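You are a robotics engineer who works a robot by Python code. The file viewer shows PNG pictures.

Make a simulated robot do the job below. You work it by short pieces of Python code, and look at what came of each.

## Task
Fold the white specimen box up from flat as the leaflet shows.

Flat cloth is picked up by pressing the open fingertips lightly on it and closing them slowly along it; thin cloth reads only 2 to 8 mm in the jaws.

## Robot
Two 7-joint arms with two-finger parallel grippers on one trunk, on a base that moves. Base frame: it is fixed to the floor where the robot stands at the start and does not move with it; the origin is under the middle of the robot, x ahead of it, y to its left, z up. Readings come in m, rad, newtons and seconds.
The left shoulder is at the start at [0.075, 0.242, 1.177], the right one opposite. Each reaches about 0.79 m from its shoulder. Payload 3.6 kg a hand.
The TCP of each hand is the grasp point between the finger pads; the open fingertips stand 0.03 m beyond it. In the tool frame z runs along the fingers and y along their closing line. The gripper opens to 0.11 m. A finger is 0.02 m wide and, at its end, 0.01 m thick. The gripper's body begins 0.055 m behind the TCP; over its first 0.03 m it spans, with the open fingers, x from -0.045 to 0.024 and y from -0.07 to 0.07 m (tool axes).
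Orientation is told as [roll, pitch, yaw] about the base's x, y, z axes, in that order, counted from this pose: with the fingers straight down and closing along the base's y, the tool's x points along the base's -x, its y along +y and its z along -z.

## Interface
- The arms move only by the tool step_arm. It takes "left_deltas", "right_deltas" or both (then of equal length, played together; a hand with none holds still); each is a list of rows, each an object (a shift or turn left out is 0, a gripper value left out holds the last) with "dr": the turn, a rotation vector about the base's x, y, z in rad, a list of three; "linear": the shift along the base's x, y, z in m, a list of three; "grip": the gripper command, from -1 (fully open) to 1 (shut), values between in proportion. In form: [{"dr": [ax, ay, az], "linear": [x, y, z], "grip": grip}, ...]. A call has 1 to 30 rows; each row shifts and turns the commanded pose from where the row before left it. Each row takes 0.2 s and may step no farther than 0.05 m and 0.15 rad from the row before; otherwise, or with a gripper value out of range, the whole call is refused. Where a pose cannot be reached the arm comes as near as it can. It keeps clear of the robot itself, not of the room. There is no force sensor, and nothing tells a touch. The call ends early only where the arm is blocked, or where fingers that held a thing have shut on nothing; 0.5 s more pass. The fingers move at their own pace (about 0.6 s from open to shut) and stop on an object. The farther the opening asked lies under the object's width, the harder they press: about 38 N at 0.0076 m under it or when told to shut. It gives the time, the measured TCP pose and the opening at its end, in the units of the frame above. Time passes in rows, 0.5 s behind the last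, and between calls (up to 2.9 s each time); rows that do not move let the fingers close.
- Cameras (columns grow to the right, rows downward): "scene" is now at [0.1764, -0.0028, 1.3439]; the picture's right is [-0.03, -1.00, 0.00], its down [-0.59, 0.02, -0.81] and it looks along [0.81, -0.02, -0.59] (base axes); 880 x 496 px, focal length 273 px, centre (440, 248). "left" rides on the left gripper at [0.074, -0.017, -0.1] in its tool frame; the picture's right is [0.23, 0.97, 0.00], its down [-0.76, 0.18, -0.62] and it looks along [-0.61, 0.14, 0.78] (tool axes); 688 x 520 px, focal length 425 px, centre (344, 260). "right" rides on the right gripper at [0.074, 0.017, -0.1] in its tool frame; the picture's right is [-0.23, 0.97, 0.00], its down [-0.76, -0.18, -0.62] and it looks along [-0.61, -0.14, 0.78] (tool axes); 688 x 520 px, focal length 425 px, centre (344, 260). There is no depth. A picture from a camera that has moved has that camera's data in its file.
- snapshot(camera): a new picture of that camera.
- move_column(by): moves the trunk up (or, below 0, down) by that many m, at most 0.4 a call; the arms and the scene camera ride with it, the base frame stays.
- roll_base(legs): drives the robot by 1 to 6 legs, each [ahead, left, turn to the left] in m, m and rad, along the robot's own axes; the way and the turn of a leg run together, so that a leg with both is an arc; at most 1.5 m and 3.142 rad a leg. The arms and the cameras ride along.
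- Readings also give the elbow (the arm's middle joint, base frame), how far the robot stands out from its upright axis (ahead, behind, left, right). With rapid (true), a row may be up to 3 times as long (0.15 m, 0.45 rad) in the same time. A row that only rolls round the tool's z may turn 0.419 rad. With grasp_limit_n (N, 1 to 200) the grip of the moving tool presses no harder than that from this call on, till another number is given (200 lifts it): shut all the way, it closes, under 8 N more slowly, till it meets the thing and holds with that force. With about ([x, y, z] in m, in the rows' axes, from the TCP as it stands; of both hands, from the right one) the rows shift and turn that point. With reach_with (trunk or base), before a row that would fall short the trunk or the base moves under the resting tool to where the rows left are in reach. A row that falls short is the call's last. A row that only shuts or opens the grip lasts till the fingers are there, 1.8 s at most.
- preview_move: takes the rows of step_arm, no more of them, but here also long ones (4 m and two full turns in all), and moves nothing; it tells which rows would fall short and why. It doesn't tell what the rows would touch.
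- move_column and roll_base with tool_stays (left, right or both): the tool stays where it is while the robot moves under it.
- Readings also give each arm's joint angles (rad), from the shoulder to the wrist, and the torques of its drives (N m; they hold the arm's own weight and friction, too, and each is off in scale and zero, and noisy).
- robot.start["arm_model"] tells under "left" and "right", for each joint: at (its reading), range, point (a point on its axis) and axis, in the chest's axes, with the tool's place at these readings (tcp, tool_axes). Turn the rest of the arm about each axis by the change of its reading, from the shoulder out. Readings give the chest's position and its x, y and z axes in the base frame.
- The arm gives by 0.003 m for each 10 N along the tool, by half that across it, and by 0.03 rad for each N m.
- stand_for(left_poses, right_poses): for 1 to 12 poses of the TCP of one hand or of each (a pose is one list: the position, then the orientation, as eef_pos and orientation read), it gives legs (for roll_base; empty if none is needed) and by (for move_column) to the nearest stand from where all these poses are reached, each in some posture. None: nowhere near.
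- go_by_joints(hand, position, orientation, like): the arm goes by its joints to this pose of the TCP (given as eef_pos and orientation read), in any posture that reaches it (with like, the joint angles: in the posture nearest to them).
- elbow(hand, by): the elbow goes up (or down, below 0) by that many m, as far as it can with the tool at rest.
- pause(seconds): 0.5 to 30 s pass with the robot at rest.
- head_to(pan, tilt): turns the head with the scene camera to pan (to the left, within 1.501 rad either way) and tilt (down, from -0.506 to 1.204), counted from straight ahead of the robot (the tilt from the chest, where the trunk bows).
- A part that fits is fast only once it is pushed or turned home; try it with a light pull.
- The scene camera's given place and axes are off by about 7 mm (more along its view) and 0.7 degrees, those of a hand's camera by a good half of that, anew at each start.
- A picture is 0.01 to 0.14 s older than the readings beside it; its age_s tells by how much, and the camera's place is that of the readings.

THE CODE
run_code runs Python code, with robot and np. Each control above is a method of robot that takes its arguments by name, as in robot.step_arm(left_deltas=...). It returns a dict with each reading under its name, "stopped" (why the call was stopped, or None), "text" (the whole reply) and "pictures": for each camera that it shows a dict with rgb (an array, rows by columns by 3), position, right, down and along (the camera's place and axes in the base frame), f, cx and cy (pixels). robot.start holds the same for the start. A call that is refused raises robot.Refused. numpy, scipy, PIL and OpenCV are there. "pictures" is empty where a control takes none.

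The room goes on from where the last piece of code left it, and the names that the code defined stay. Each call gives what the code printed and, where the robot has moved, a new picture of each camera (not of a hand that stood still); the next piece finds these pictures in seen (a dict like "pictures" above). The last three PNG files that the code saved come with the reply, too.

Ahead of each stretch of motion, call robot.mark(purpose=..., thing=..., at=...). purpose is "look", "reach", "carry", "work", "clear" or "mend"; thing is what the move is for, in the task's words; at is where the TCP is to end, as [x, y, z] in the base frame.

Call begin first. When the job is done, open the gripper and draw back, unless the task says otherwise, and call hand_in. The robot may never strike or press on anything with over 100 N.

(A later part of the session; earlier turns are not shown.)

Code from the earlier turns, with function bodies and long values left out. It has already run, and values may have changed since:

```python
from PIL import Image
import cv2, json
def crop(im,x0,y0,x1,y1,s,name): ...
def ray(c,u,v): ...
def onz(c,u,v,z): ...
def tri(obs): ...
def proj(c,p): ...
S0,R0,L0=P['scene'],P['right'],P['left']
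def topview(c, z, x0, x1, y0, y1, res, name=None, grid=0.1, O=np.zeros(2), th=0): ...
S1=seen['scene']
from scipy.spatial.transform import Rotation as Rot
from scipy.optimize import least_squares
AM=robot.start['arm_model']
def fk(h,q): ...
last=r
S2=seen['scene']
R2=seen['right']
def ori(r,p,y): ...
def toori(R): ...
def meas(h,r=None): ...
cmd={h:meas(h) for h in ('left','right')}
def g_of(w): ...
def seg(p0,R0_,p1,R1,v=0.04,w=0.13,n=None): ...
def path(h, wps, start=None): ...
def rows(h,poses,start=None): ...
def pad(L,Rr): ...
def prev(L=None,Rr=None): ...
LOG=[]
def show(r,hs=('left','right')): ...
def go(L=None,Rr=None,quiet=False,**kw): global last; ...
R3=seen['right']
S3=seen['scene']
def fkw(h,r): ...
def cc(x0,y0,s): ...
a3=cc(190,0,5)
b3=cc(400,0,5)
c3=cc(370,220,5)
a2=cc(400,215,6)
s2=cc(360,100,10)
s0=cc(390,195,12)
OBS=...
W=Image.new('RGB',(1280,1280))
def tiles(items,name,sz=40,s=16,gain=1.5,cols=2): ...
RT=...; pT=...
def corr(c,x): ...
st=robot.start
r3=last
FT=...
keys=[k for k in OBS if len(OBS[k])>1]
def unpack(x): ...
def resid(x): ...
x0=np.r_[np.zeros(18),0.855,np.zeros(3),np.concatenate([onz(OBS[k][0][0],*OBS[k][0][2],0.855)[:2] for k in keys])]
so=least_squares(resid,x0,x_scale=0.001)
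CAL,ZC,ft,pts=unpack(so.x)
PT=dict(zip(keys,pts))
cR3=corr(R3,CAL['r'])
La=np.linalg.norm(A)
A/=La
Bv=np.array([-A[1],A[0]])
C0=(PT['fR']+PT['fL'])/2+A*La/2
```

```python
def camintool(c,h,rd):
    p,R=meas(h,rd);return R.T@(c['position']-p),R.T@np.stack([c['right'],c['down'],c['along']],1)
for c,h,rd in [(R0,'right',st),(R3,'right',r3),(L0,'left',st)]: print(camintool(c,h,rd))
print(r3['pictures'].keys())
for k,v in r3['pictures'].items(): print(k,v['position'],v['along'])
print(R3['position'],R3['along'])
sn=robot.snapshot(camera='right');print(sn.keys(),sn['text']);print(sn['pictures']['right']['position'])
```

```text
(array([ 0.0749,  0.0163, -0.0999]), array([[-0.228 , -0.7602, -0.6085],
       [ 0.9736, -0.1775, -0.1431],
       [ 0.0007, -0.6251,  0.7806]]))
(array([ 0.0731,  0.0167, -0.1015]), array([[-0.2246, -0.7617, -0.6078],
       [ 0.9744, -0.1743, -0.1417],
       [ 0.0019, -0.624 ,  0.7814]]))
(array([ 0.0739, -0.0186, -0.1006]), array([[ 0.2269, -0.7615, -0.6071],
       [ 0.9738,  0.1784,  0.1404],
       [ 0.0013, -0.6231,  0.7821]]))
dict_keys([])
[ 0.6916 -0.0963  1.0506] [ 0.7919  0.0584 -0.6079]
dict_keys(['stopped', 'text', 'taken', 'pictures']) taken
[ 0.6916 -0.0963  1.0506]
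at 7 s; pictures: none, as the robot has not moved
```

```python
def orth(B):
    U,_,Vt=np.linalg.svd(B);return U@Vt
CT={'right':(np.array([0.074,0.0172,-0.1003]),orth(np.array([[-0.227,-0.7613,-0.6075],[0.9738,-0.1775,-0.1417],[0,-0.6238,0.7815]]))),
    'left':(np.array([0.074,-0.0172,-0.1003]),orth(np.array([[0.227,-0.7613,-0.6075],[0.9738,0.1775,0.1417],[0,-0.6238,0.7815]])))}
def toolfromcam(c,h):
    B=orth(np.stack([c['right'],c['down'],c['along']],1));R=B@CT[h][1].T
    return c['position']-R@CT[h][0],R
def resid(x):
    cal,z,ft,pts=unpack(x);out=[]
    for k,p in zip(keys,pts):
        zz=z+{'tc':-0.0015,'tb':-0.0015,'lf':0.001}.get(k,0)
        for c,t,uv in OBS[k]: out+=list((proj(corr(c,cal[t]),[p[0],p[1],zz])-uv)/(0.8 if t=='s' else 1.0))
    for c,t,h,rd,sx,sy,uv in FT:
        p,R=meas(h,rd) if t=='s' else toolfromcam(c,h)
        out+=list((proj(corr(c,cal[t]),p+R@np.array([sx*(0.01+ft[0]),sy*(rd[h+'_opening']/2+ft[1]),0.03+ft[2]]))-uv)/0.7)
    for t,s in (('s',1),('r',0.6),('l',0.6)): out+=list(cal[t]/(s*np.array([.005,.005,.008,.008,.008,.008])))
    out+=list(ft/0.0006)
    return np.array(out)
so=least_squares(resid,x0,x_scale=0.001);CAL,ZC,ft,pts=unpack(so.x)
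print(CAL,ZC,ft,np.sqrt(np.mean(so.fun**2)));print(np.round(so.fun[-59:],1))
PT=dict(zip(keys,pts))
A=PT['gR']-PT['fR'];La=np.linalg.norm(A);A/=La;Bv=np.array([-A[1],A[0]]);C0=(PT['fR']+PT['fL'])/2+A*La/2
print('L',La,'W',np.linalg.norm(PT['fR']-PT['fL']),'ang',np.arctan2(A[1],A[0]),C0,PT['tc'],PT['tb'])
cmd['right']=meas('right');cmd['left']=meas('left')
def tcp_for(pt,R,loc): return np.array(pt,float)-R@np.array(loc,float)
for a in (-0.065,-0.05,-0.035):
  for yaw in (0.3,0.2):
    Rd=ori(0,-0.75,yaw);c=C0+a*A+0.003*Bv
    print(a,yaw,end=' ');prev(Rr=path('right',[(tcp_for([*c,ZC-0.003],Rd,[0.01,0,0.03]),Rd)]))
```

```text
{'s': array([ 0.0009,  0.004 , -0.0039,  0.0025, -0.0071, -0.0002]), 'r': array([-0.0055, -0.0035, -0.0002, -0.0033,  0.005 , -0.0038]), 'l': array([-0.0029,  0.0015,  0.0027, -0.0008, -0.0011, -0.0001])} 0.8526249317324474 [-0.0003  0.0011 -0.0003] 0.5506456838903102
[ 0.7  0.1  0.4 -0.2 -0.3 -0.1 -0.1  0.1 -0.7  0.4  0.1  0.1 -0.2 -0.3
 -0.   0.   0.  -0.  -0.2 -0.1  0.1  0.1  0.2  0.2  0.5 -0.6  0.9  0.8
 -0.3  1.5 -0.   0.3 -0.3 -0.4 -0.1 -0.9 -0.8  0.   0.2  0.8 -0.5  0.3
 -0.9 -0.  -1.8 -1.2 -0.  -0.7  1.  -0.8 -1.   0.5  0.6 -0.2 -0.2 -0.
 -0.5  1.8 -0.5]
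L 0.1910688219574479 W 0.12512952284834541 ang 0.6230392992873646 [0.9526 0.0017] [ 0.4096 -0.1044] [ 0.8293 -0.4329]
-0.065 0.3 every row is in reach
-0.065 0.2 every row is in reach
-0.05 0.3 every row is in reach
-0.05 0.2 every row is in reach
-0.035 0.3 right hand would fall short: row 5 (row 5: joint 7 at its end (1 is at the shoulder); short by 0.023 m and 0.07 rad; the last pose is in reach with the trunk moved by -0.15 m; with reach_with the robot looks for a place from which the rows are in reach)
-0.035 0.2 right hand would fall short: row 5 (row 5: joint 7 at its end (1 is at the shoulder); short by 0.023 m and 0.07 rad; the last pose is in reach with the trunk moved by -0.15 m; with reach_with the robot looks for a place from which the rows are in reach)
at 7 s; pictures: scene
```

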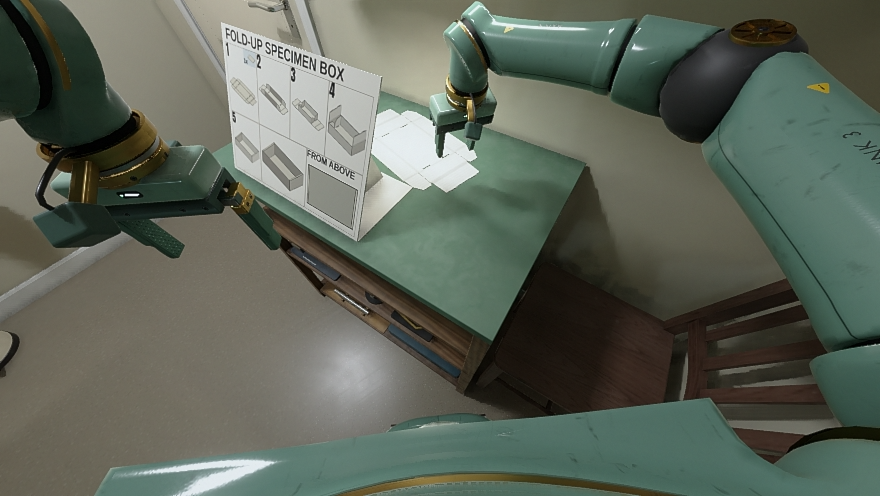

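```python
Rd=ori(0,-0.75,0.25);cD=C0-0.068*A+0.003*Bv;EDGE=[0.01,0,0.03]
r=go(Rr=path('right',[(tcp_for([*cD,ZC+0.008],Rd,EDGE),Rd,dict(v=0.025))]))
print(r['text'][-420:]);print(fkw('right',r)[0])
```

```text
t 9.0 stopped None
right [ 0.8803 -0.0434  0.8924] [0.0, -0.75, 0.253] open 0.0599 err mm [-2.6 -4.6  3. ] rot [ 0.    -0.     0.003]
   q [1.517, 0.045, -1.723, 0.714, -2.278, 0.775, -2.618] tq [19.57, -0.87, 3.97, -0.68, -0.4, -0.55, 0.05] elb [0.5225, -0.2315, 1.1083]
68, -0.4, -0.55, 0.05]
right_elbow: [0.5225, -0.2315, 1.1083]
right joints allow a turn about the tool's z of: [5.934, -0.524]
trunk travel left (down, up): [-0.293, 0.47]
robot x, y, heading: [0.1392, -0.0045, 0.011]
stands out: [0.776, 0.288, 0.565, 0.301]
chest position: [0.197, -0.0051, 1.1803]
chest axes: [[0.988, 0.0047, -0.1547], [-0.0048, 1.0, -0.0001], [0.1547, 0.0008, 0.988]]
head pan, tilt: [-0.098, 0.977]
[ 0.8806 -0.0433  0.8943]
at 9 s; pictures: scene, right
```

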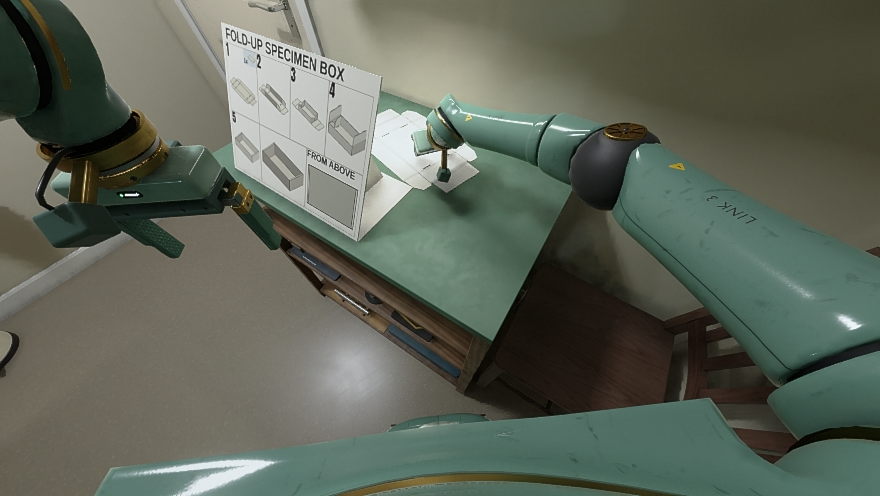

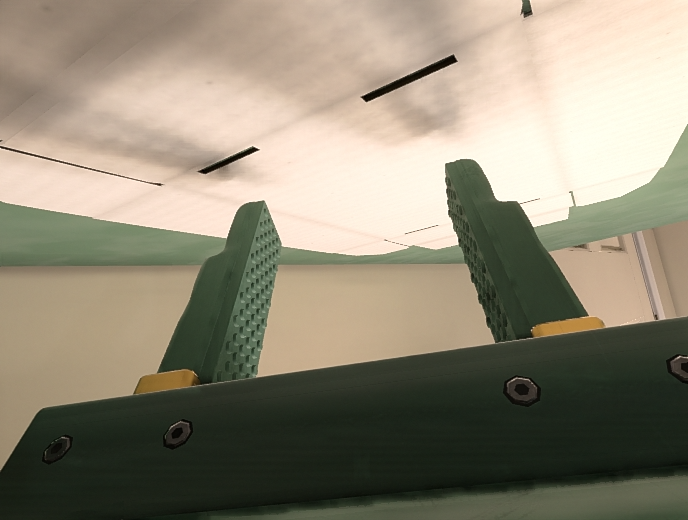

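```python
R4=seen['right'];r4=last
p,R=toolfromcam(R4,'right');print(p,toori(R),meas('right')[0],cmd['right'][0])
tiles([(R4,140,150),(R4,220,120),(R4,340,60),(R4,430,30),(R4,490,0),(R4,370,205)],'a.png',sz=70,s=6,gain=1,cols=3)
c4=corr(R4,CAL['r'])
for k in ('fR','fL','sR1','sR2','sL1','gR'): print(k,proj(c4,[*PT[k],ZC]))
```

```text
[ 0.8819 -0.0428  0.8924] [ 0.0003 -0.7493  0.2514] [ 0.8803 -0.0434  0.8924] [ 0.8829 -0.0388  0.8894]
fR [166.034 190.083]
fL [532.1555  25.7145]
sR1 [208.2489 178.8285]
sR2 [262.7077 155.1837]
sL1 [369.9552 108.3686]
gR [386.1087 240.9049]
at 9 s; pictures: a.png
```

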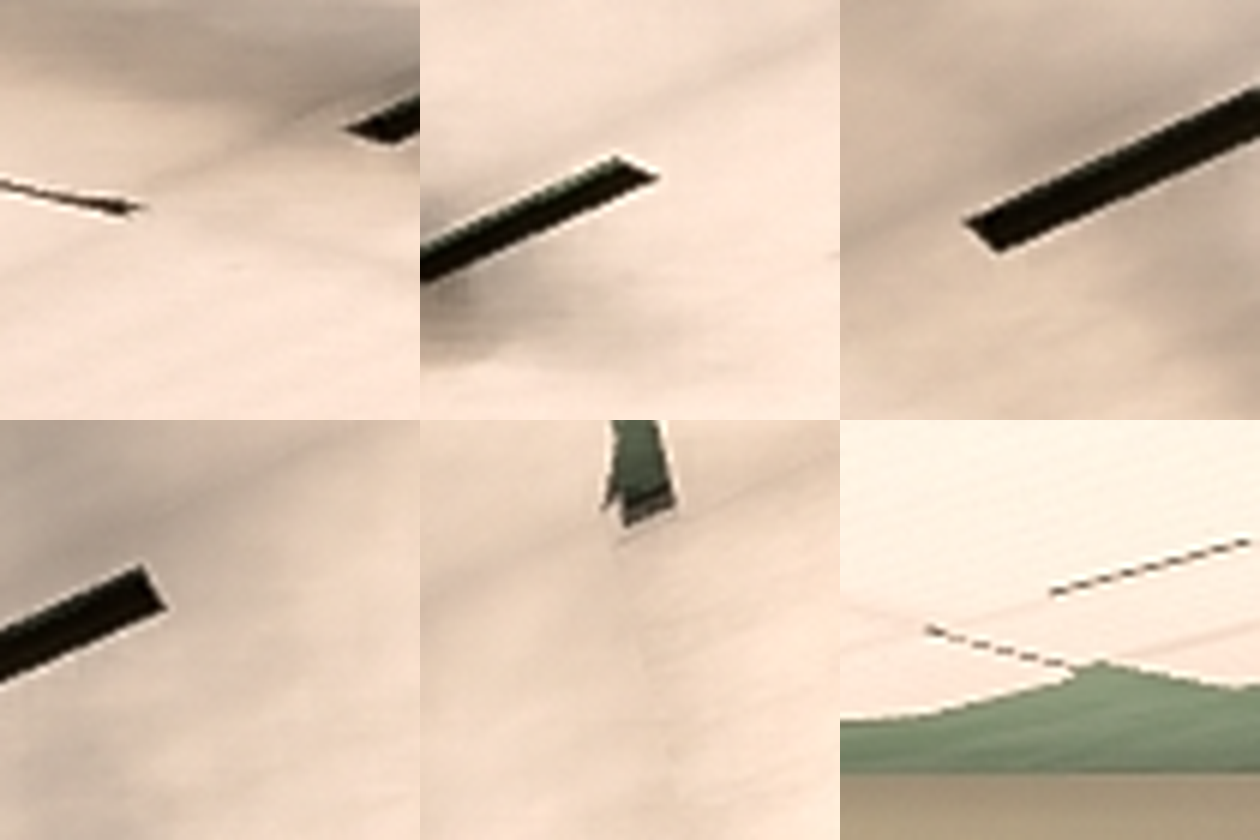

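```python
OBS['sR1'].append((R4,'r',(205.3,174.2)));OBS['sR2'].append((R4,'r',(260.3,149.5)));OBS['sL1'].append((R4,'r',(366.3,102.3)));OBS['gR'].append((R4,'r',(384.5,240)))
so=least_squares(resid,x0,x_scale=0.001);CAL,ZC,ft,pts=unpack(so.x);PT=dict(zip(keys,pts))
A=PT['gR']-PT['fR'];La=np.linalg.norm(A);A/=La;Bv=np.array([-A[1],A[0]]);C0=(PT['fR']+PT['fL'])/2+A*La/2
print(CAL,ZC,La,np.linalg.norm(PT['fR']-PT['fL']),C0,PT['tc'],PT['tb'])
cmd['right']=meas('right')
r=go(Rr=path('right',[(cmd['right'][0]+[0,0,-0.010],Rd,dict(n=1)),(cmd['right'][0]+[0,0,-0.0145],Rd,dict(n=2))]))
print(fkw('right',r)[0])
```

```text
{'s': array([ 0.0007,  0.0037, -0.0035,  0.0012, -0.0069, -0.0002]), 'r': array([-0.0052, -0.0037,  0.0007, -0.0023,  0.0032, -0.0044]), 'l': array([-0.0029,  0.0012,  0.0034, -0.0007, -0.0011, -0.0001])} 0.8501199325694636 0.19213652018558913 0.1259274822955088 [0.955  0.0018] [ 0.4104 -0.1047] [ 0.8311 -0.4342]
t 9.8 stopped None
right [ 0.8826 -0.0412  0.881 ] [0.001, -0.754, 0.253] open 0.06 err mm [2.3 2.2 3.1] rot [ 0.002 -0.004  0.004]
   q [1.489, 0.017, -1.717, 0.654, -2.269, 0.74, -2.63] tq [17.02, -2.56, 3.4, -0.24, -0.08, -0.25, 0.04] elb [0.5195, -0.2217, 1.0993]
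[ 0.8809 -0.0425  0.8807]
at 10 s; pictures: scene, right
```

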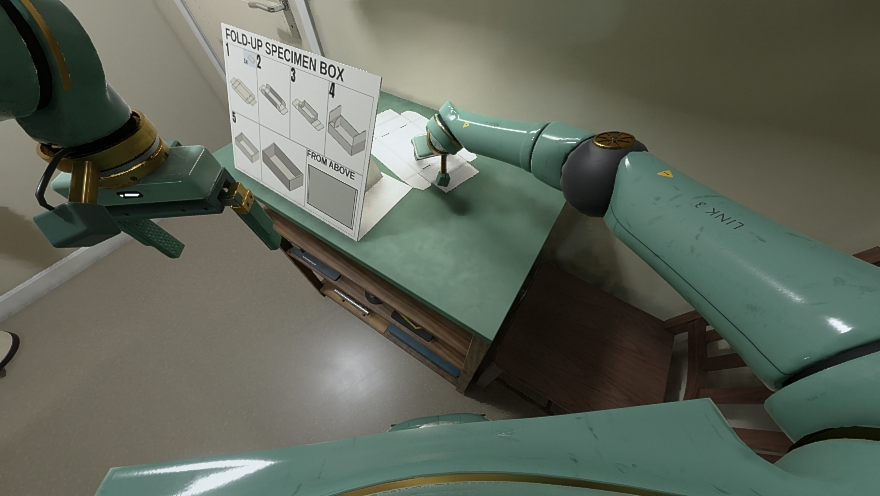

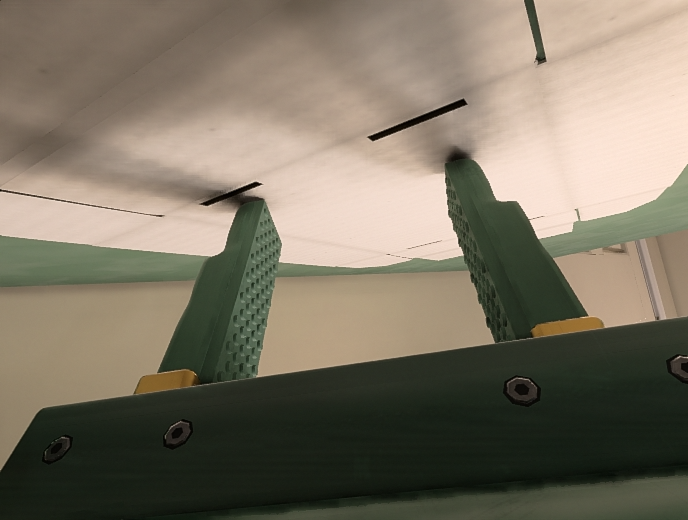

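```python
ZC=0.8515;TC=PT['tc'].copy();TH=np.arctan2(*(PT['tb']-PT['tc'])[::-1])+np.pi/4;print(TH)
def d2(t): return np.array([np.cos(t),np.sin(t)])
th0=0.623;Cend=TC+0.135*d2(TH)
e0=cmd['right'][0]+Rd@EDGE;ab0=np.array([(e0[:2]-C0)@d2(th0),(e0[:2]-C0)@d2(th0+np.pi/2)]);print(e0,ab0)
def bez(s): 
    P0,P1,P2,P3=C0,C0+[-0.09,-0.13],Cend+[0.16,-0.07],Cend
    return (1-s)**3*P0+3*s*(1-s)**2*P1+3*s*s*(1-s)*P2+s**3*P3
def dragpose(s,z):
    th=th0+(TH-th0)*s;C=bez(s);e=C+ab0[0]*d2(th)+ab0[1]*d2(th+np.pi/2)
    R=ori(0,-0.75+0.6*np.clip((s-0.15)/0.85,0,1),0.25+th-th0)
    return tcp_for([*e,z],R,EDGE),R,None
for s in np.linspace(0,1,11):
    th=th0+(TH-th0)*s;q=PT['lf']-bez(s);print(round(s,1),bez(s),np.round([q@d2(th),q@d2(th+np.pi/2)],3))
zd=e0[2]-0.001
prev(Rr=[dragpose(s,zd) for s in np.linspace(0.04,1,25)])
robot.mark(purpose="carry",thing="white specimen box",at=dragpose(1,zd)[0].tolist())
r=go(Rr=[dragpose(s,zd) for s in (0.01,0.03,0.06,0.10,0.14,0.18,0.22,0.25)]);print(fkw('right',r)[0]-cmd['right'][0])
```

```text
0.12098901209919855
[ 0.893  -0.0402  0.8491] [-0.0748  0.0021]
0.0 [0.955  0.0018] [-0.13   0.107]
0.1 [ 0.9259 -0.0342] [-0.091  0.115]
0.2 [ 0.8931 -0.0642] [-0.053  0.12 ]
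0.3 [ 0.8568 -0.0882] [-0.016  0.122]
0.4 [ 0.8176 -0.1063] [0.021 0.121]
0.5 [ 0.7759 -0.1183] [0.058 0.118]
0.6 [ 0.7321 -0.1243] [0.096 0.113]
0.7 [ 0.6866 -0.1243] [0.134 0.105]
0.8 [ 0.6399 -0.1183] [0.173 0.096]
0.9 [ 0.5923 -0.1064] [0.212 0.084]
1.0 [ 0.5444 -0.0884] [0.253 0.071]
every row is in reach
t 11.7 stopped None
right [ 0.8004 -0.1085  0.8813] [-0.003, -0.688, 0.125] open 0.0597 err mm [2.8 3.7 3.5] rot [-0.001 -0.009 -0.001]
   q [1.562, 0.391, -1.81, 1.361, -2.625, 1.047, -2.196] tq [13.03, 0.23, 3.16, 0.06, 0.61, 0.74, 0.2] elb [0.5105, -0.3368, 1.1241]
[0.0026 0.0038 0.004 ]
at 12 s; pictures: scene, right
```

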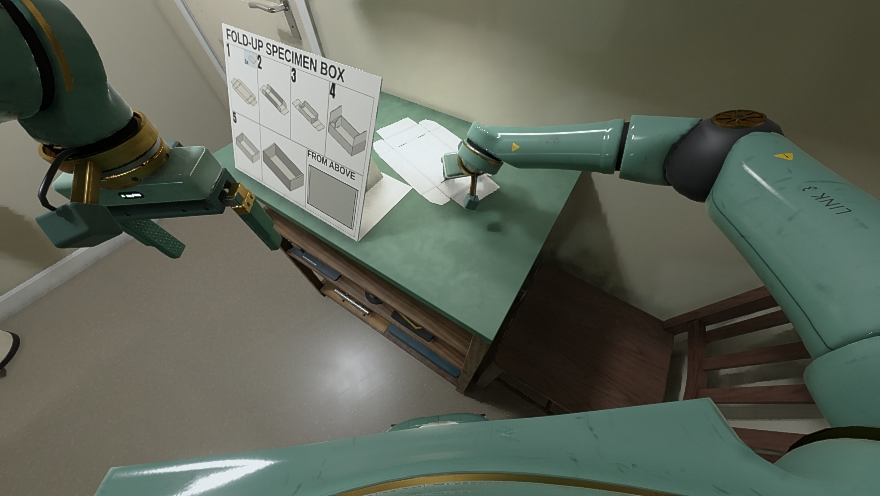

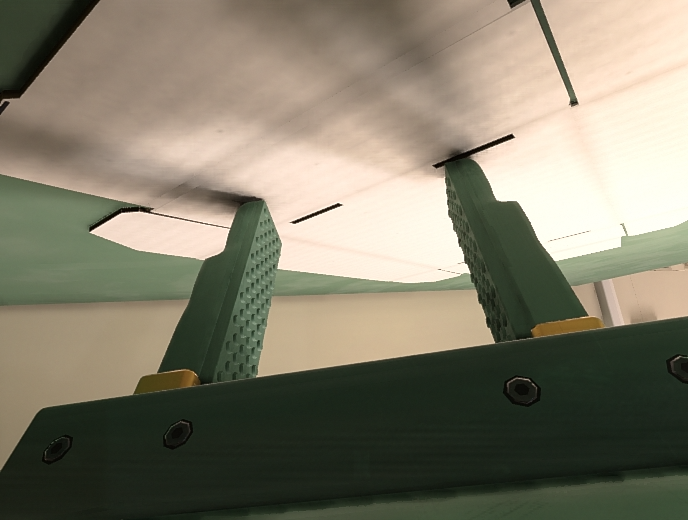

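```python
HA,HB,HS,HE,SP,HI,EL=0.0957,0.063,0.0465,0.0495,0.006,0.044,0.057
def rot(ax,t): return Rot.from_rotvec(np.array(ax,float)*t).as_matrix()
def boxpolys(b):
    # b: dict x,y,th,z; s+ s- side angles; e(sa,sb) ears; w,p,i per end
    out={}
    out['floor']=np.array([[HA,HB,0],[-HA,HB,0],[-HA,-HB,0],[HA,-HB,0]])
    for sb in (1,-1):
        Rs=rot([sb,0,0],b.get(('s',sb),0));o=np.array([0,sb*HB,0])
        out['s',sb]=np.array([[HA,0,0],[HA,sb*HS,0],[-HA,sb*HS,0],[-HA,0,0]])@Rs.T+o
        for sa in (1,-1):
            Re=rot([0,-sa,0],b.get(('e',sa,sb),0))
            e=np.array([[0,.001,0],[.053,.001,0],[EL,.0045,0],[EL,.028,0],[.031,.042,0],[0,.045,0]])*[sa,sb,1]
            out['e',sa,sb]=(e@Re.T+[sa*HA,0,0])@Rs.T+o
            out['slot',sa,sb]=np.array([[.091,.020,0],[.091,.0455,0],[.0943,.0455,0],[.0943,.020,0]])*[sa,sb,1]
    for sa in (1,-1):
        o=np.array([sa*HA,0,0]);t=0
        for k,l,w0,w1 in (('w',HE,.0622,.0622),('p',SP,.0595,.0595),('i',HI,.0595,.056)):
            t+=b.get((k,sa),0);d=np.array([sa*np.cos(t),0,np.sin(t)])
            out[k,sa]=np.array([o+[0,w0,0],o+d*l+[0,w1,0],o+d*l-[0,w1,0],o-[0,w0,0]]);o=o+d*l
    Rb=Rot.from_euler('xyz',[b.get('rx',0),b.get('ry',0),b['th']]).as_matrix()
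    return {k:v@Rb.T+[b['x'],b['y'],b.get('z',ZC)] for k,v in out.items()}
def cam(name,src=None): return corr((src or seen)[name],CAL[name[0]])
def overlay(c,b,name,box=None,s=None,draw=True,gamma=1.0):
    H,W=c['rgb'].shape[:2];pl=boxpolys(b)
    if box is None:
        if W==880:
            uv=proj(c,np.concatenate(list(pl.values())));lo=uv.min(0)-25;hi=uv.max(0)+25
            box=(int(max(lo[0],0)),int(max(lo[1],0)),int(min(hi[0],W)),int(min(hi[1],H)))
        else: box=(0,0,W,400)
    x0,y0,x1,y1=box;s=s or max(2,int(min(1400/(x1-x0),1150/(y1-y0))))
    src=(255*(c['rgb'][y0:y1,x0:x1]/255.)**gamma).astype(np.uint8)
    im=np.array(Image.fromarray(src).resize(((x1-x0)*s,(y1-y0)*s),Image.LANCZOS))
    if draw:
      for k,v in pl.items():
        for i in range(len(v)):
            P_=np.linspace(v[i],v[(i+1)%len(v)],12);P_=P_[(P_-c['position'])@c['along']>0.02]
            if len(P_)<2: continue
            uv=(proj(c,P_)-[x0,y0])*s-0.5
            cv2.polylines(im,[np.round(uv*16).astype(np.int32)],False,(255,0,0),1,cv2.LINE_AA,4)
    Image.fromarray(im).save(name);print(name,box,s)
    return cc(x0,y0,s)
def fitbox(b,free,obs):
    def f(x):
        bb=dict(b);bb.update(zip(free,x));pl=boxpolys(bb)
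        return np.concatenate([proj(c,pl[k][i])-uv for c,k,i,uv in obs]+[(x-xi)*0.3])
    xi=np.array([b.get(k,ZC if k=='z' else 0) for k in free],float)
    s=least_squares(f,xi,x_scale=0.01);bb=dict(b);bb.update(zip(free,map(float,s.x)))
    print({k:(round(bb[k],4) if k in('x','y','z','th') else round(np.degrees(bb[k]),1)) for k in free},'res',np.round(s.fun[:-len(free)],1));return bb
cr=cam('right');cs=cam('scene')
B=dict(x=0.89,y=-0.06,th=0.5)
B=fitbox(B,['x','y','th'],[(cr,'floor',1,(576,106)),(cr,('slot',-1,1),1,(514,138)),(cr,('slot',-1,-1),0,(343,206)),(cr,('slot',-1,-1),1,(295,224)),(cr,('e',-1,-1),3,(89,232)),(cr,('slot',1,1),1,(590,231.5))])
overlay(cr,B,'a.png');overlay(cs,B,'b.png')
def inbox(p,b=None):
    b=b or B;q=np.array(p)[...,:2]-[b['x'],b['y']]
    return np.stack([q@d2(b['th']),q@d2(b['th']+np.pi/2),np.array(p)[...,2]-ZC],-1)
p,R=meas('right');print([inbox(p+R@[0.01,y,0.03]) for y in (0.034,0,-0.034)])
```

```text
{'x': 0.8982, 'y': -0.0434, 'th': 0.5917} res [ 2.4  2.8  2.   2.5 -0.8  2.2 -1.   2.9 -3.7  3.8  3.2 -0.3]
a.png (0, 0, 688, 400) 2
b.png (347, 92, 525, 234) 7
[array([-0.092 ,  0.0257,  0.0002]), array([-0.1074, -0.0046,  0.0003]), array([-0.1227, -0.035 ,  0.0004])]
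at 12 s; pictures: a.png, b.png
```

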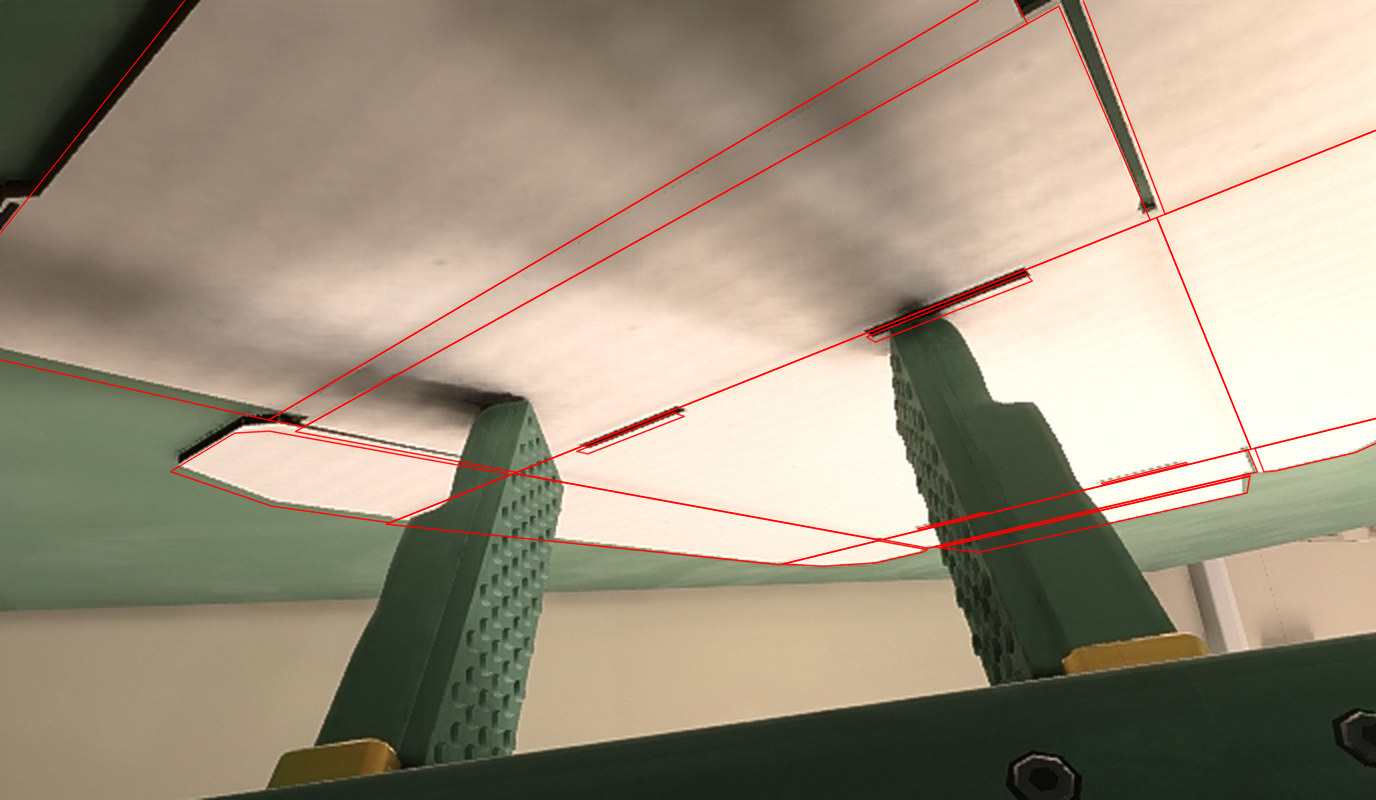

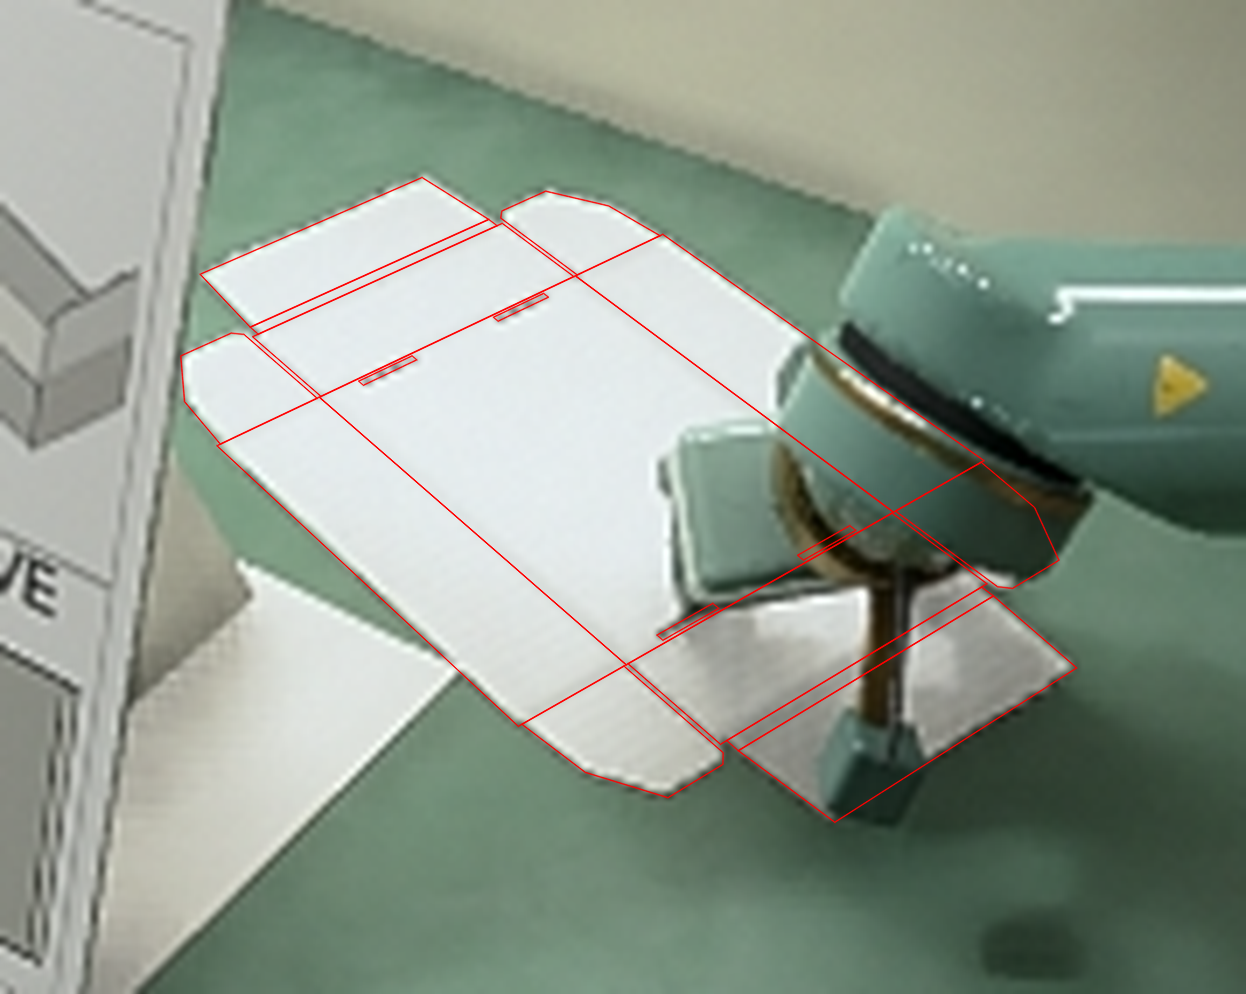

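```python
def kin(h,r):
    q=np.array(r[h+'_joint angles']);m=AM[h];R=np.eye(3);t=np.zeros(3);pts=[];ax=[]
    for i in range(7):
        p=np.array(m['point'][i]);a=np.array(m['axis'][i]);a=a/np.linalg.norm(a)
        pts.append(R@p+t);ax.append(R@a)
        Ri=Rot.from_rotvec(a*(q[i]-m['at'][i])).as_matrix();t=t+R@(p-Ri@p);R=R@Ri
    C=np.array(r['chest axes']).T;c=np.array(r['chest position'])
    return C@(R@np.array(m['tcp'])+t)+c,C@R@np.array(m['tool_axes']).T,np.array(pts)@C.T+c,np.array(ax)@C.T
def greg(h,r):
    p,R,pts,ax=kin(h,r);Z=np.array([0,0,1.]);cols=[]
    u=lambda v:v/np.linalg.norm(v)
    a6=ax[5]*np.sign(ax[5]@R[:,2])
    for v,n in ((u(pts[3]-pts[1]),3),(u(pts[5]-pts[3]),5),(a6,6),(R[:,2],7),(R[:,0],7)):
        cols.append([np.cross(v,Z)@ax[i] if i<n else 0 for i in range(7)])
    return np.array(cols).T
FREE=[('right',st),('left',st),('right',r3),('left',r3),('right',r4)]
WT=1/np.array([0.8,0.8,0.35,0.35,0.06,0.06,0.04])
def fitg():
    global GP
    X=np.concatenate([greg(h,r)*WT[:,None] for h,r in FREE]);Y=np.concatenate([np.array(r[h+'_joint torques'])*WT for h,r in FREE])
    GP=np.linalg.lstsq(X,Y,rcond=None)[0];return (Y-X@GP).reshape(-1,7)/WT
print(fitg().round(2),GP)
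def force(h,r=None,loc=(0,0,0.03),full=False):
    r=r or last;p,R,pts,ax=kin(h,r);e=p+R@np.array(loc)
    d=np.array(r[h+'_joint torques'])-greg(h,r)@GP
    J=np.cross(ax,e-pts)
    if full: J=np.c_[J,ax]
    return -np.linalg.lstsq(J*WT[:,None],d*WT,rcond=None)[0]
for r in LOG: print(force('right',r,EDGE).round(2),force('right',r,EDGE,True).round(2))
```

```text
[[-0.43  0.54  0.92 -1.28 -0.05 -0.28  0.03]
 [-0.27 -1.29  0.75 -0.47  0.28 -0.04 -0.  ]
 [ 0.23  0.23  0.45 -0.87  0.14 -0.15  0.06]
 [-0.21 -0.53  0.51 -0.7   0.17 -0.11  0.03]
 [-0.7  -0.17 -0.25 -0.58  0.28 -0.12  0.05]] [16.3999  4.6374  0.0116  1.2668  0.4042]
[-0.27 -0.99 -0.63] [-5.69 -1.21 -0.21 -0.04 -1.14 -0.02]
[-2.26 -2.    3.39] [-10.43  -3.03   4.45   0.01  -1.29  -0.22]
[-1.54 -2.88  6.37] [-18.74  -8.38  10.16   0.67  -2.44   0.05]
[4.87 0.96 7.24] [-1.9  -1.32  8.07  0.19 -1.03  0.3 ]
at 12 s; pictures: none, as the robot has not moved
```

```python
e1=cmd['right'][0]+cmd['right'][1]@EDGE;o1=toori(cmd['right'][1]);print(e1,o1)
def edgepath(e0_,o0,e1_,o1_,ss,loc=EDGE,g=None):
    out=[]
    for s in ss:
        R=ori(*(np.array(o0)+(np.array(o1_)-o0)*s));out.append((tcp_for(np.array(e0_)+(np.array(e1_)-e0_)*s,R,loc),R,g))
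    return out
e2=np.array([0.705,-0.195,zd]);o2=[0,-0.52,0.0]
r=go(Rr=edgepath(e1,o1,e2,o2,[0.04,0.12,0.22,0.34,0.46,0.58,0.7,0.82,0.93,1.0]));print(fkw('right',r)[0]-cmd['right'][0],force('right',r,EDGE))
```

```text
[ 0.8086 -0.1108  0.8481] [-0.     -0.6794  0.1245]
t 14.0 stopped None
right [ 0.7004 -0.1933  0.8831] [-0.001, -0.525, -0.004] open 0.0597 err mm [1.6 1.7 4. ] rot [-0.001 -0.005 -0.004]
   q [1.642, 0.716, -1.887, 1.827, -2.632, 1.258, -2.105] tq [12.34, 0.69, 4.14, -0.29, 0.27, 0.56, 0.0] elb [0.4711, -0.4293, 1.148]
[0.0013 0.0015 0.0037] [3.1572 1.4041 4.3383]
at 14 s; pictures: scene, right
```

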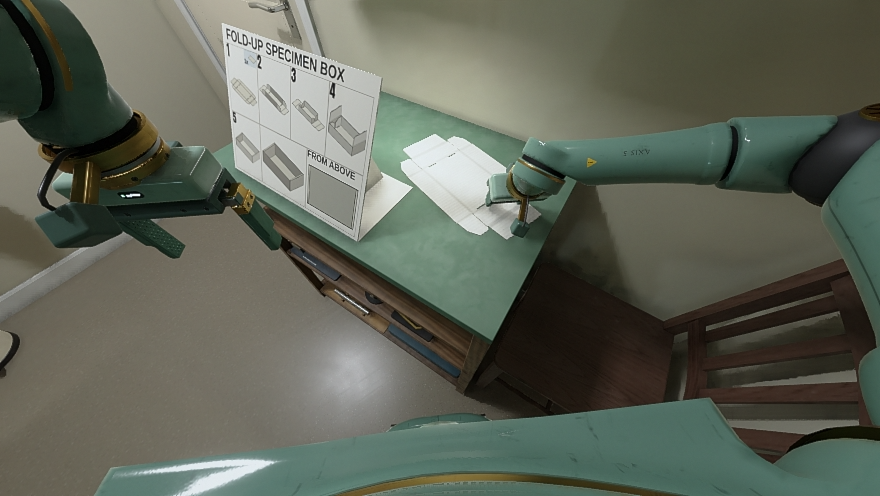

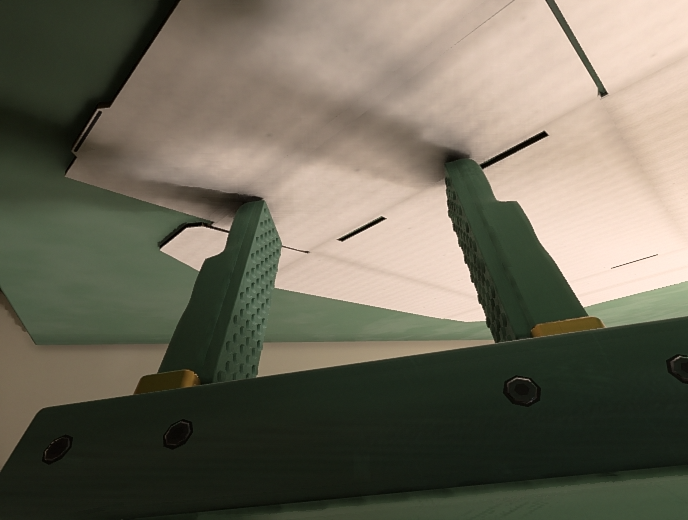

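```python
cr=cam('right');cs=cam('scene')
B=dict(x=0.8,y=-0.12,th=0.5)
B=fitbox(B,['x','y','th','z'],[(cr,'floor',1,(603,98)),(cr,'floor',2,(309,252)),(cr,('slot',-1,1),1,(548,135)),(cr,('slot',-1,-1),0,(387,219)),(cr,('slot',-1,-1),1,(342,241)),(cr,('e',-1,-1),3,(160,249)),(cr,('slot',1,1),1,(658,255)),(cr,('i',-1),2,(66,177))])
B.pop('z')
overlay(cs,B,'b.png')
p,R=meas('right');print([inbox(p+R@[0.01,y,0.03]) for y in (0.034,0,-0.034)])
```

```text
{'x': 0.8069, 'y': -0.1176, 'th': 0.5841, 'z': 0.8522} res [ 1.  -0.9 -0.4  1.2 -0.7  1.1 -0.8  0.1  0.3  0.8 -0.4 -0.  -0.4 -1.9
  0.7 -0.5]
b.png (374, 108, 567, 264) 7
[array([-0.1064,  0.0203,  0.0006]), array([-0.1253, -0.008 ,  0.0006]), array([-0.1442, -0.0363,  0.0007])]
at 14 s; pictures: b.png
```

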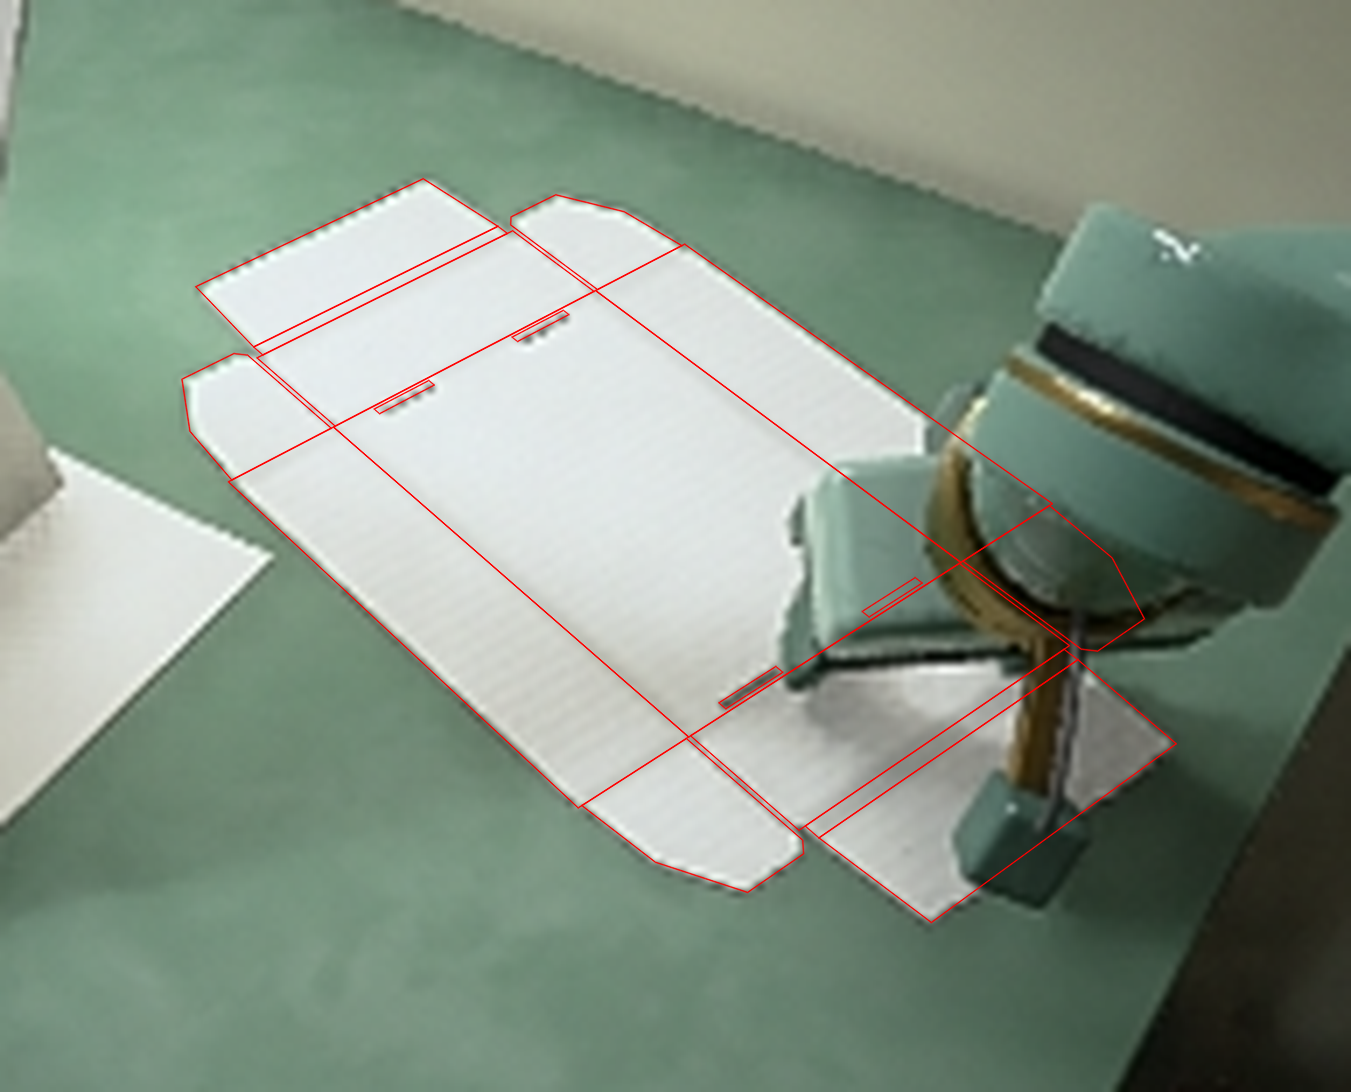

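```python
e1=cmd['right'][0]+cmd['right'][1]@EDGE;o1=toori(cmd['right'][1])
e1b=e1+[0,0,-0.002];e2=e1b+[-0.056,-0.033,0]
r=go(Rr=edgepath(e1b,o1,e2,o1,[0.0,0.08,0.22,0.38,0.54,0.7,0.86,1.0]));print(fkw('right',r)[0]-cmd['right'][0],force('right',r,EDGE))
```

```text
t 16.0 stopped None
right [ 0.645  -0.2248  0.8834] [0.003, -0.53, -0.002] open 0.0605 err mm [2.2 3.2 6.3] rot [ 0.003 -0.01  -0.   ]
   q [1.649, 0.887, -1.936, 2.072, -2.756, 1.307, -2.037] tq [7.38, 1.57, 2.03, 0.5, 0.82, 0.79, 0.03] elb [0.4358, -0.4697, 1.1529]
[0.0003 0.0042 0.0057] [3.8547 1.5589 8.8255]
at 16 s; pictures: scene, right
```

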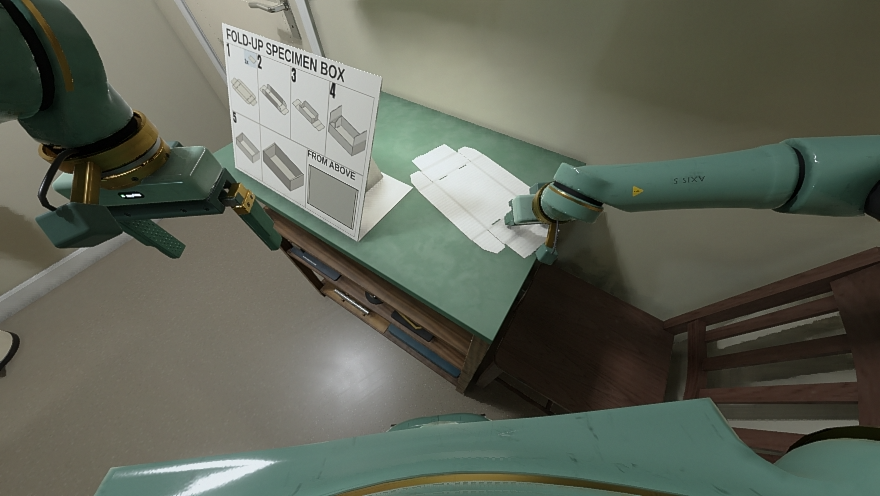

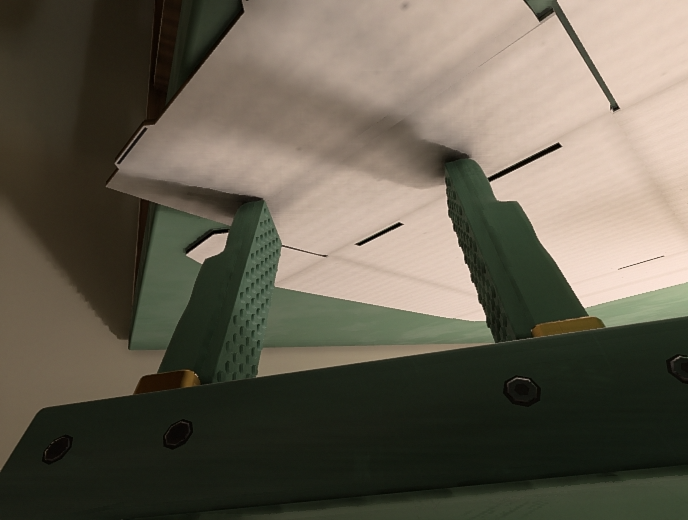

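```python
cr=cam('right');cs=cam('scene')
B=fitbox(B,['x','y','th','z'],[(cr,'floor',1,(616,112)),(cr,'floor',2,(328,256)),(cr,('slot',-1,1),1,(562,146.5)),(cr,('slot',-1,-1),0,(404,224.5)),(cr,('slot',-1,-1),1,(359,246)),(cr,('e',-1,-1),3,(186,254)),(cr,('slot',1,1),1,(664,257)),(cr,('i',-1),2,(106,187))])
B.pop('z')
overlay(cs,B,'b.png')
p,R=meas('right');print([inbox(p+R@[0.01,y,0.03]) for y in (0.034,0,-0.034)])
print(proj(cs,[*PT['lf'],ZC+0.001]),inbox([*PT['lf'],ZC]))
```

```text
{'x': 0.7593, 'y': -0.1411, 'th': 0.5896, 'z': 0.8506} res [ 1.1 -0.2 -1.5  0.7 -0.3  0.9 -0.6 -0.   0.7 -0.2 -0.7 -0.5 -0.4 -2.2
  0.7  0.6]
b.png (384, 118, 584, 282) 7
[array([-0.1171,  0.0187,  0.001 ]), array([-0.136 , -0.0096,  0.001 ]), array([-0.155 , -0.0378,  0.0009])]
[412.6739 187.1901] [0.1088 0.1125 0.    ]
at 16 s; pictures: b.png
```

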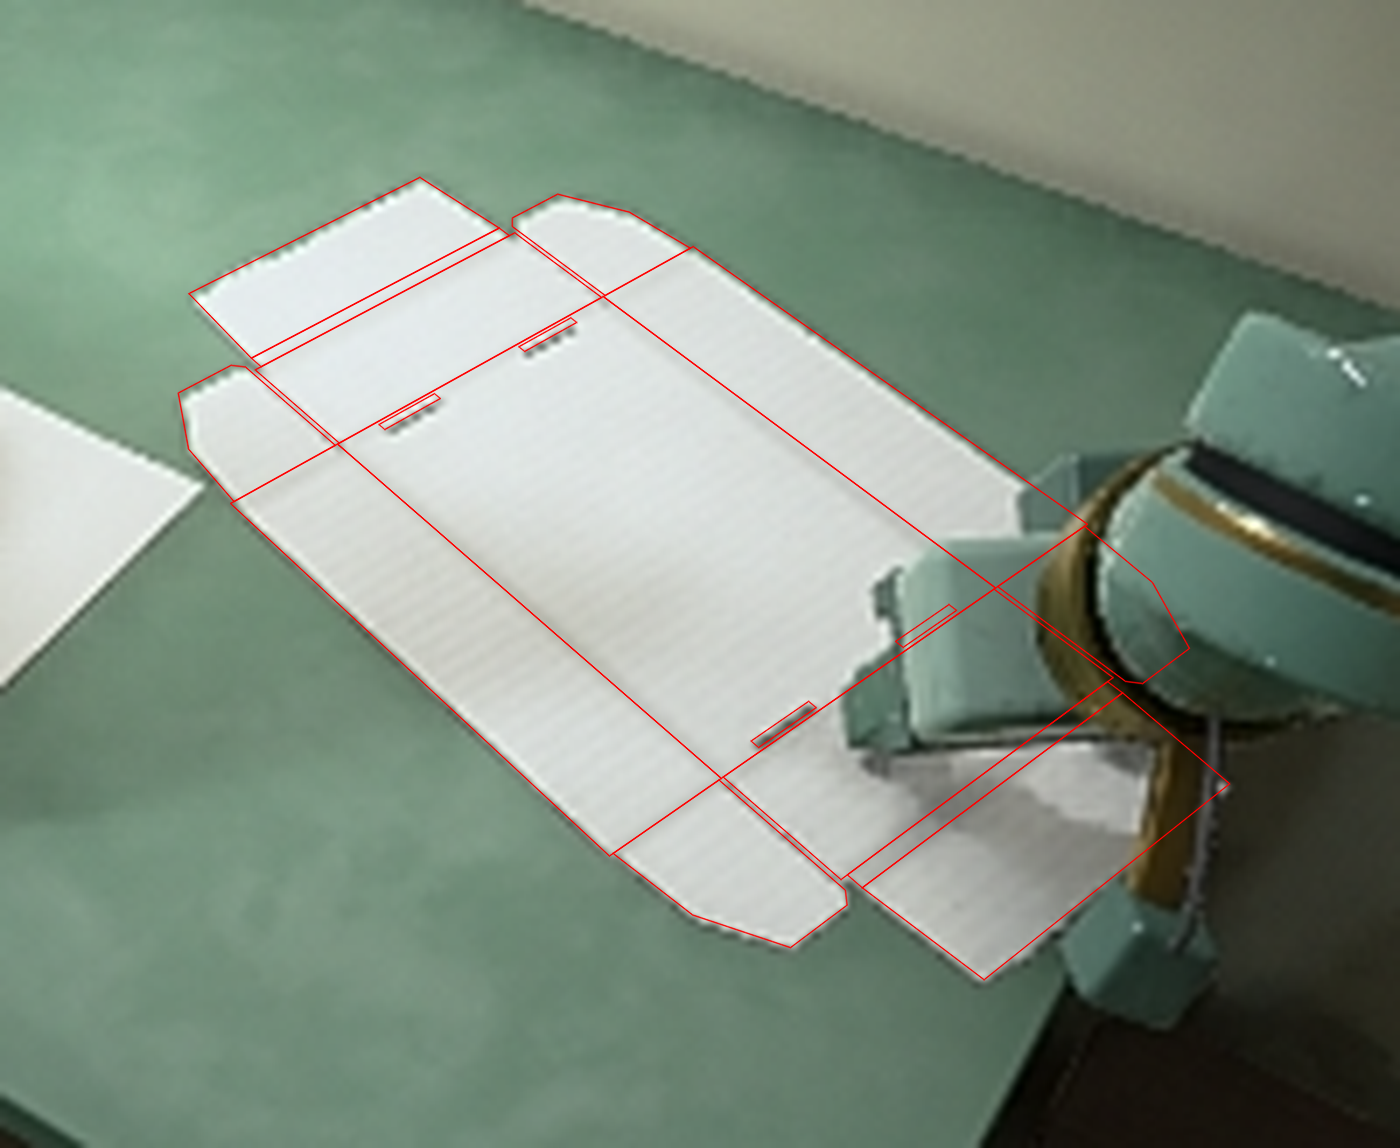

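```python
def bw(a,b_,z=0,b=None):
    b=b or B;q=np.array([b['x'],b['y']])+a*d2(b['th'])+b_*d2(b['th']+np.pi/2);return np.array([q[0],q[1],ZC+z])
TIP=[0,0,0.03]
yR=B['th']-np.pi/2;Rv=ori(0,0,yR)
p0,R0_=cmd['right']
Rm=ori(0,-0.4,-0.15)
pp=path('right',[(p0+[0.008,0.005,0.022],Rm,dict(n=2,g=g_of(0.05))),(tcp_for(bw(0.003,-0.02,0.012),Rv,TIP),Rv,dict(v=0.025)),(tcp_for(bw(0.005,-0.02,-0.0055),Rv,TIP),Rv,dict(n=3))])
prev(Rr=pp)
robot.mark(purpose="reach",thing="floor of the white specimen box",at=pp[-1][0].tolist())
r=go(Rr=pp);print(fkw('right',r)[0]-cmd['right'][0],force('right',r))
```

```text
every row is in reach
t 19.0 stopped None
right [ 0.7768 -0.1525  0.8816] [-0.001, 0.001, -0.98] open 0.0497 err mm [2.2 2.5 5.6] rot [0.    0.001 0.001]
   q [1.578, 0.211, -1.682, 0.771, -2.059, 1.639, -2.08] tq [15.37, -1.08, 2.46, -0.62, -0.05, -0.16, -0.01] elb [0.5217, -0.2819, 1.1296]
[0.0009 0.0018 0.0063] [-1.6452 -0.9075 10.2802]
at 19 s; pictures: scene, right
```

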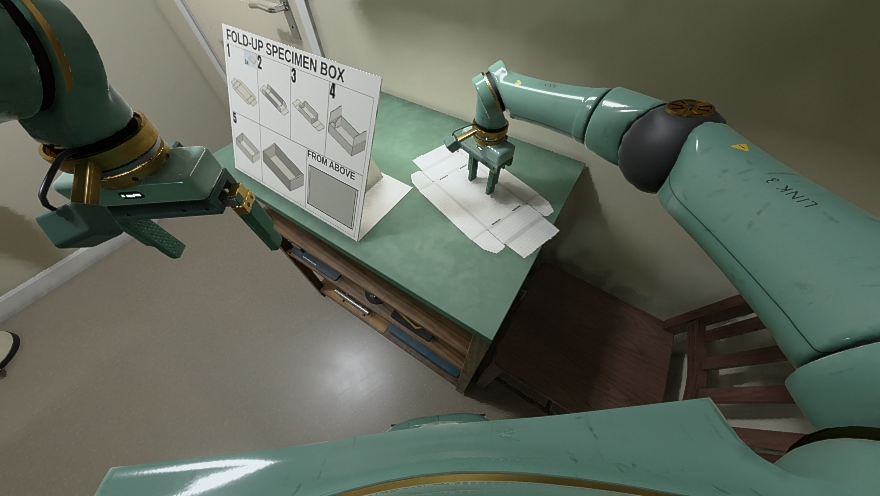

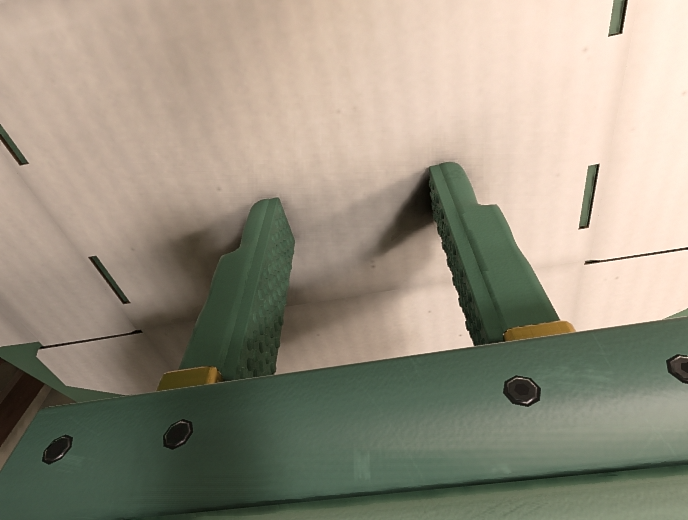

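```python
U_=d2(TH-np.pi/4);V_=d2(TH+np.pi/4)
def uv_(p): q=np.array(p)[...,:2]-TC;return np.stack([q@U_,q@V_],-1)
c0=uv_([B['x'],B['y']]);print(c0)
p0=cmd['right'][0].copy()
pp=[]
for du,dv in [(-0.002,-0.006),(-0.006,-0.02),(-0.011,-0.038),(-0.018,-0.056),(-0.028,-0.074),(-0.042,-0.089),(-0.06,-0.099),(-0.08,-0.104),(-0.1,-0.106),(-0.115,-0.107)]:
    pp.append((p0+np.r_[du*U_+dv*V_,0],Rv,None))
robot.mark(purpose="carry",thing="white specimen box",at=[0.53,-0.10,0.88])
r=go(Rr=pp);print(fkw('right',r)[0]-cmd['right'][0],force('right',r))
```

```text
[0.2972 0.1864]
t 21.4 stopped None
right [ 0.621  -0.168   0.8813] [0.003, -0.005, -0.986] open 0.0501 err mm [2.9 0.3 5.3] rot [-0.003 -0.005 -0.005]
   q [1.562, 0.653, -1.689, 1.773, -2.25, 1.662, -1.506] tq [9.31, -2.05, 3.19, 1.1, 0.79, 0.03, -0.01] elb [0.4787, -0.4113, 1.1292]
[0.0031 0.0004 0.0055] [ 2.8849 -3.5088 10.9537]
at 21 s; pictures: scene, right
```

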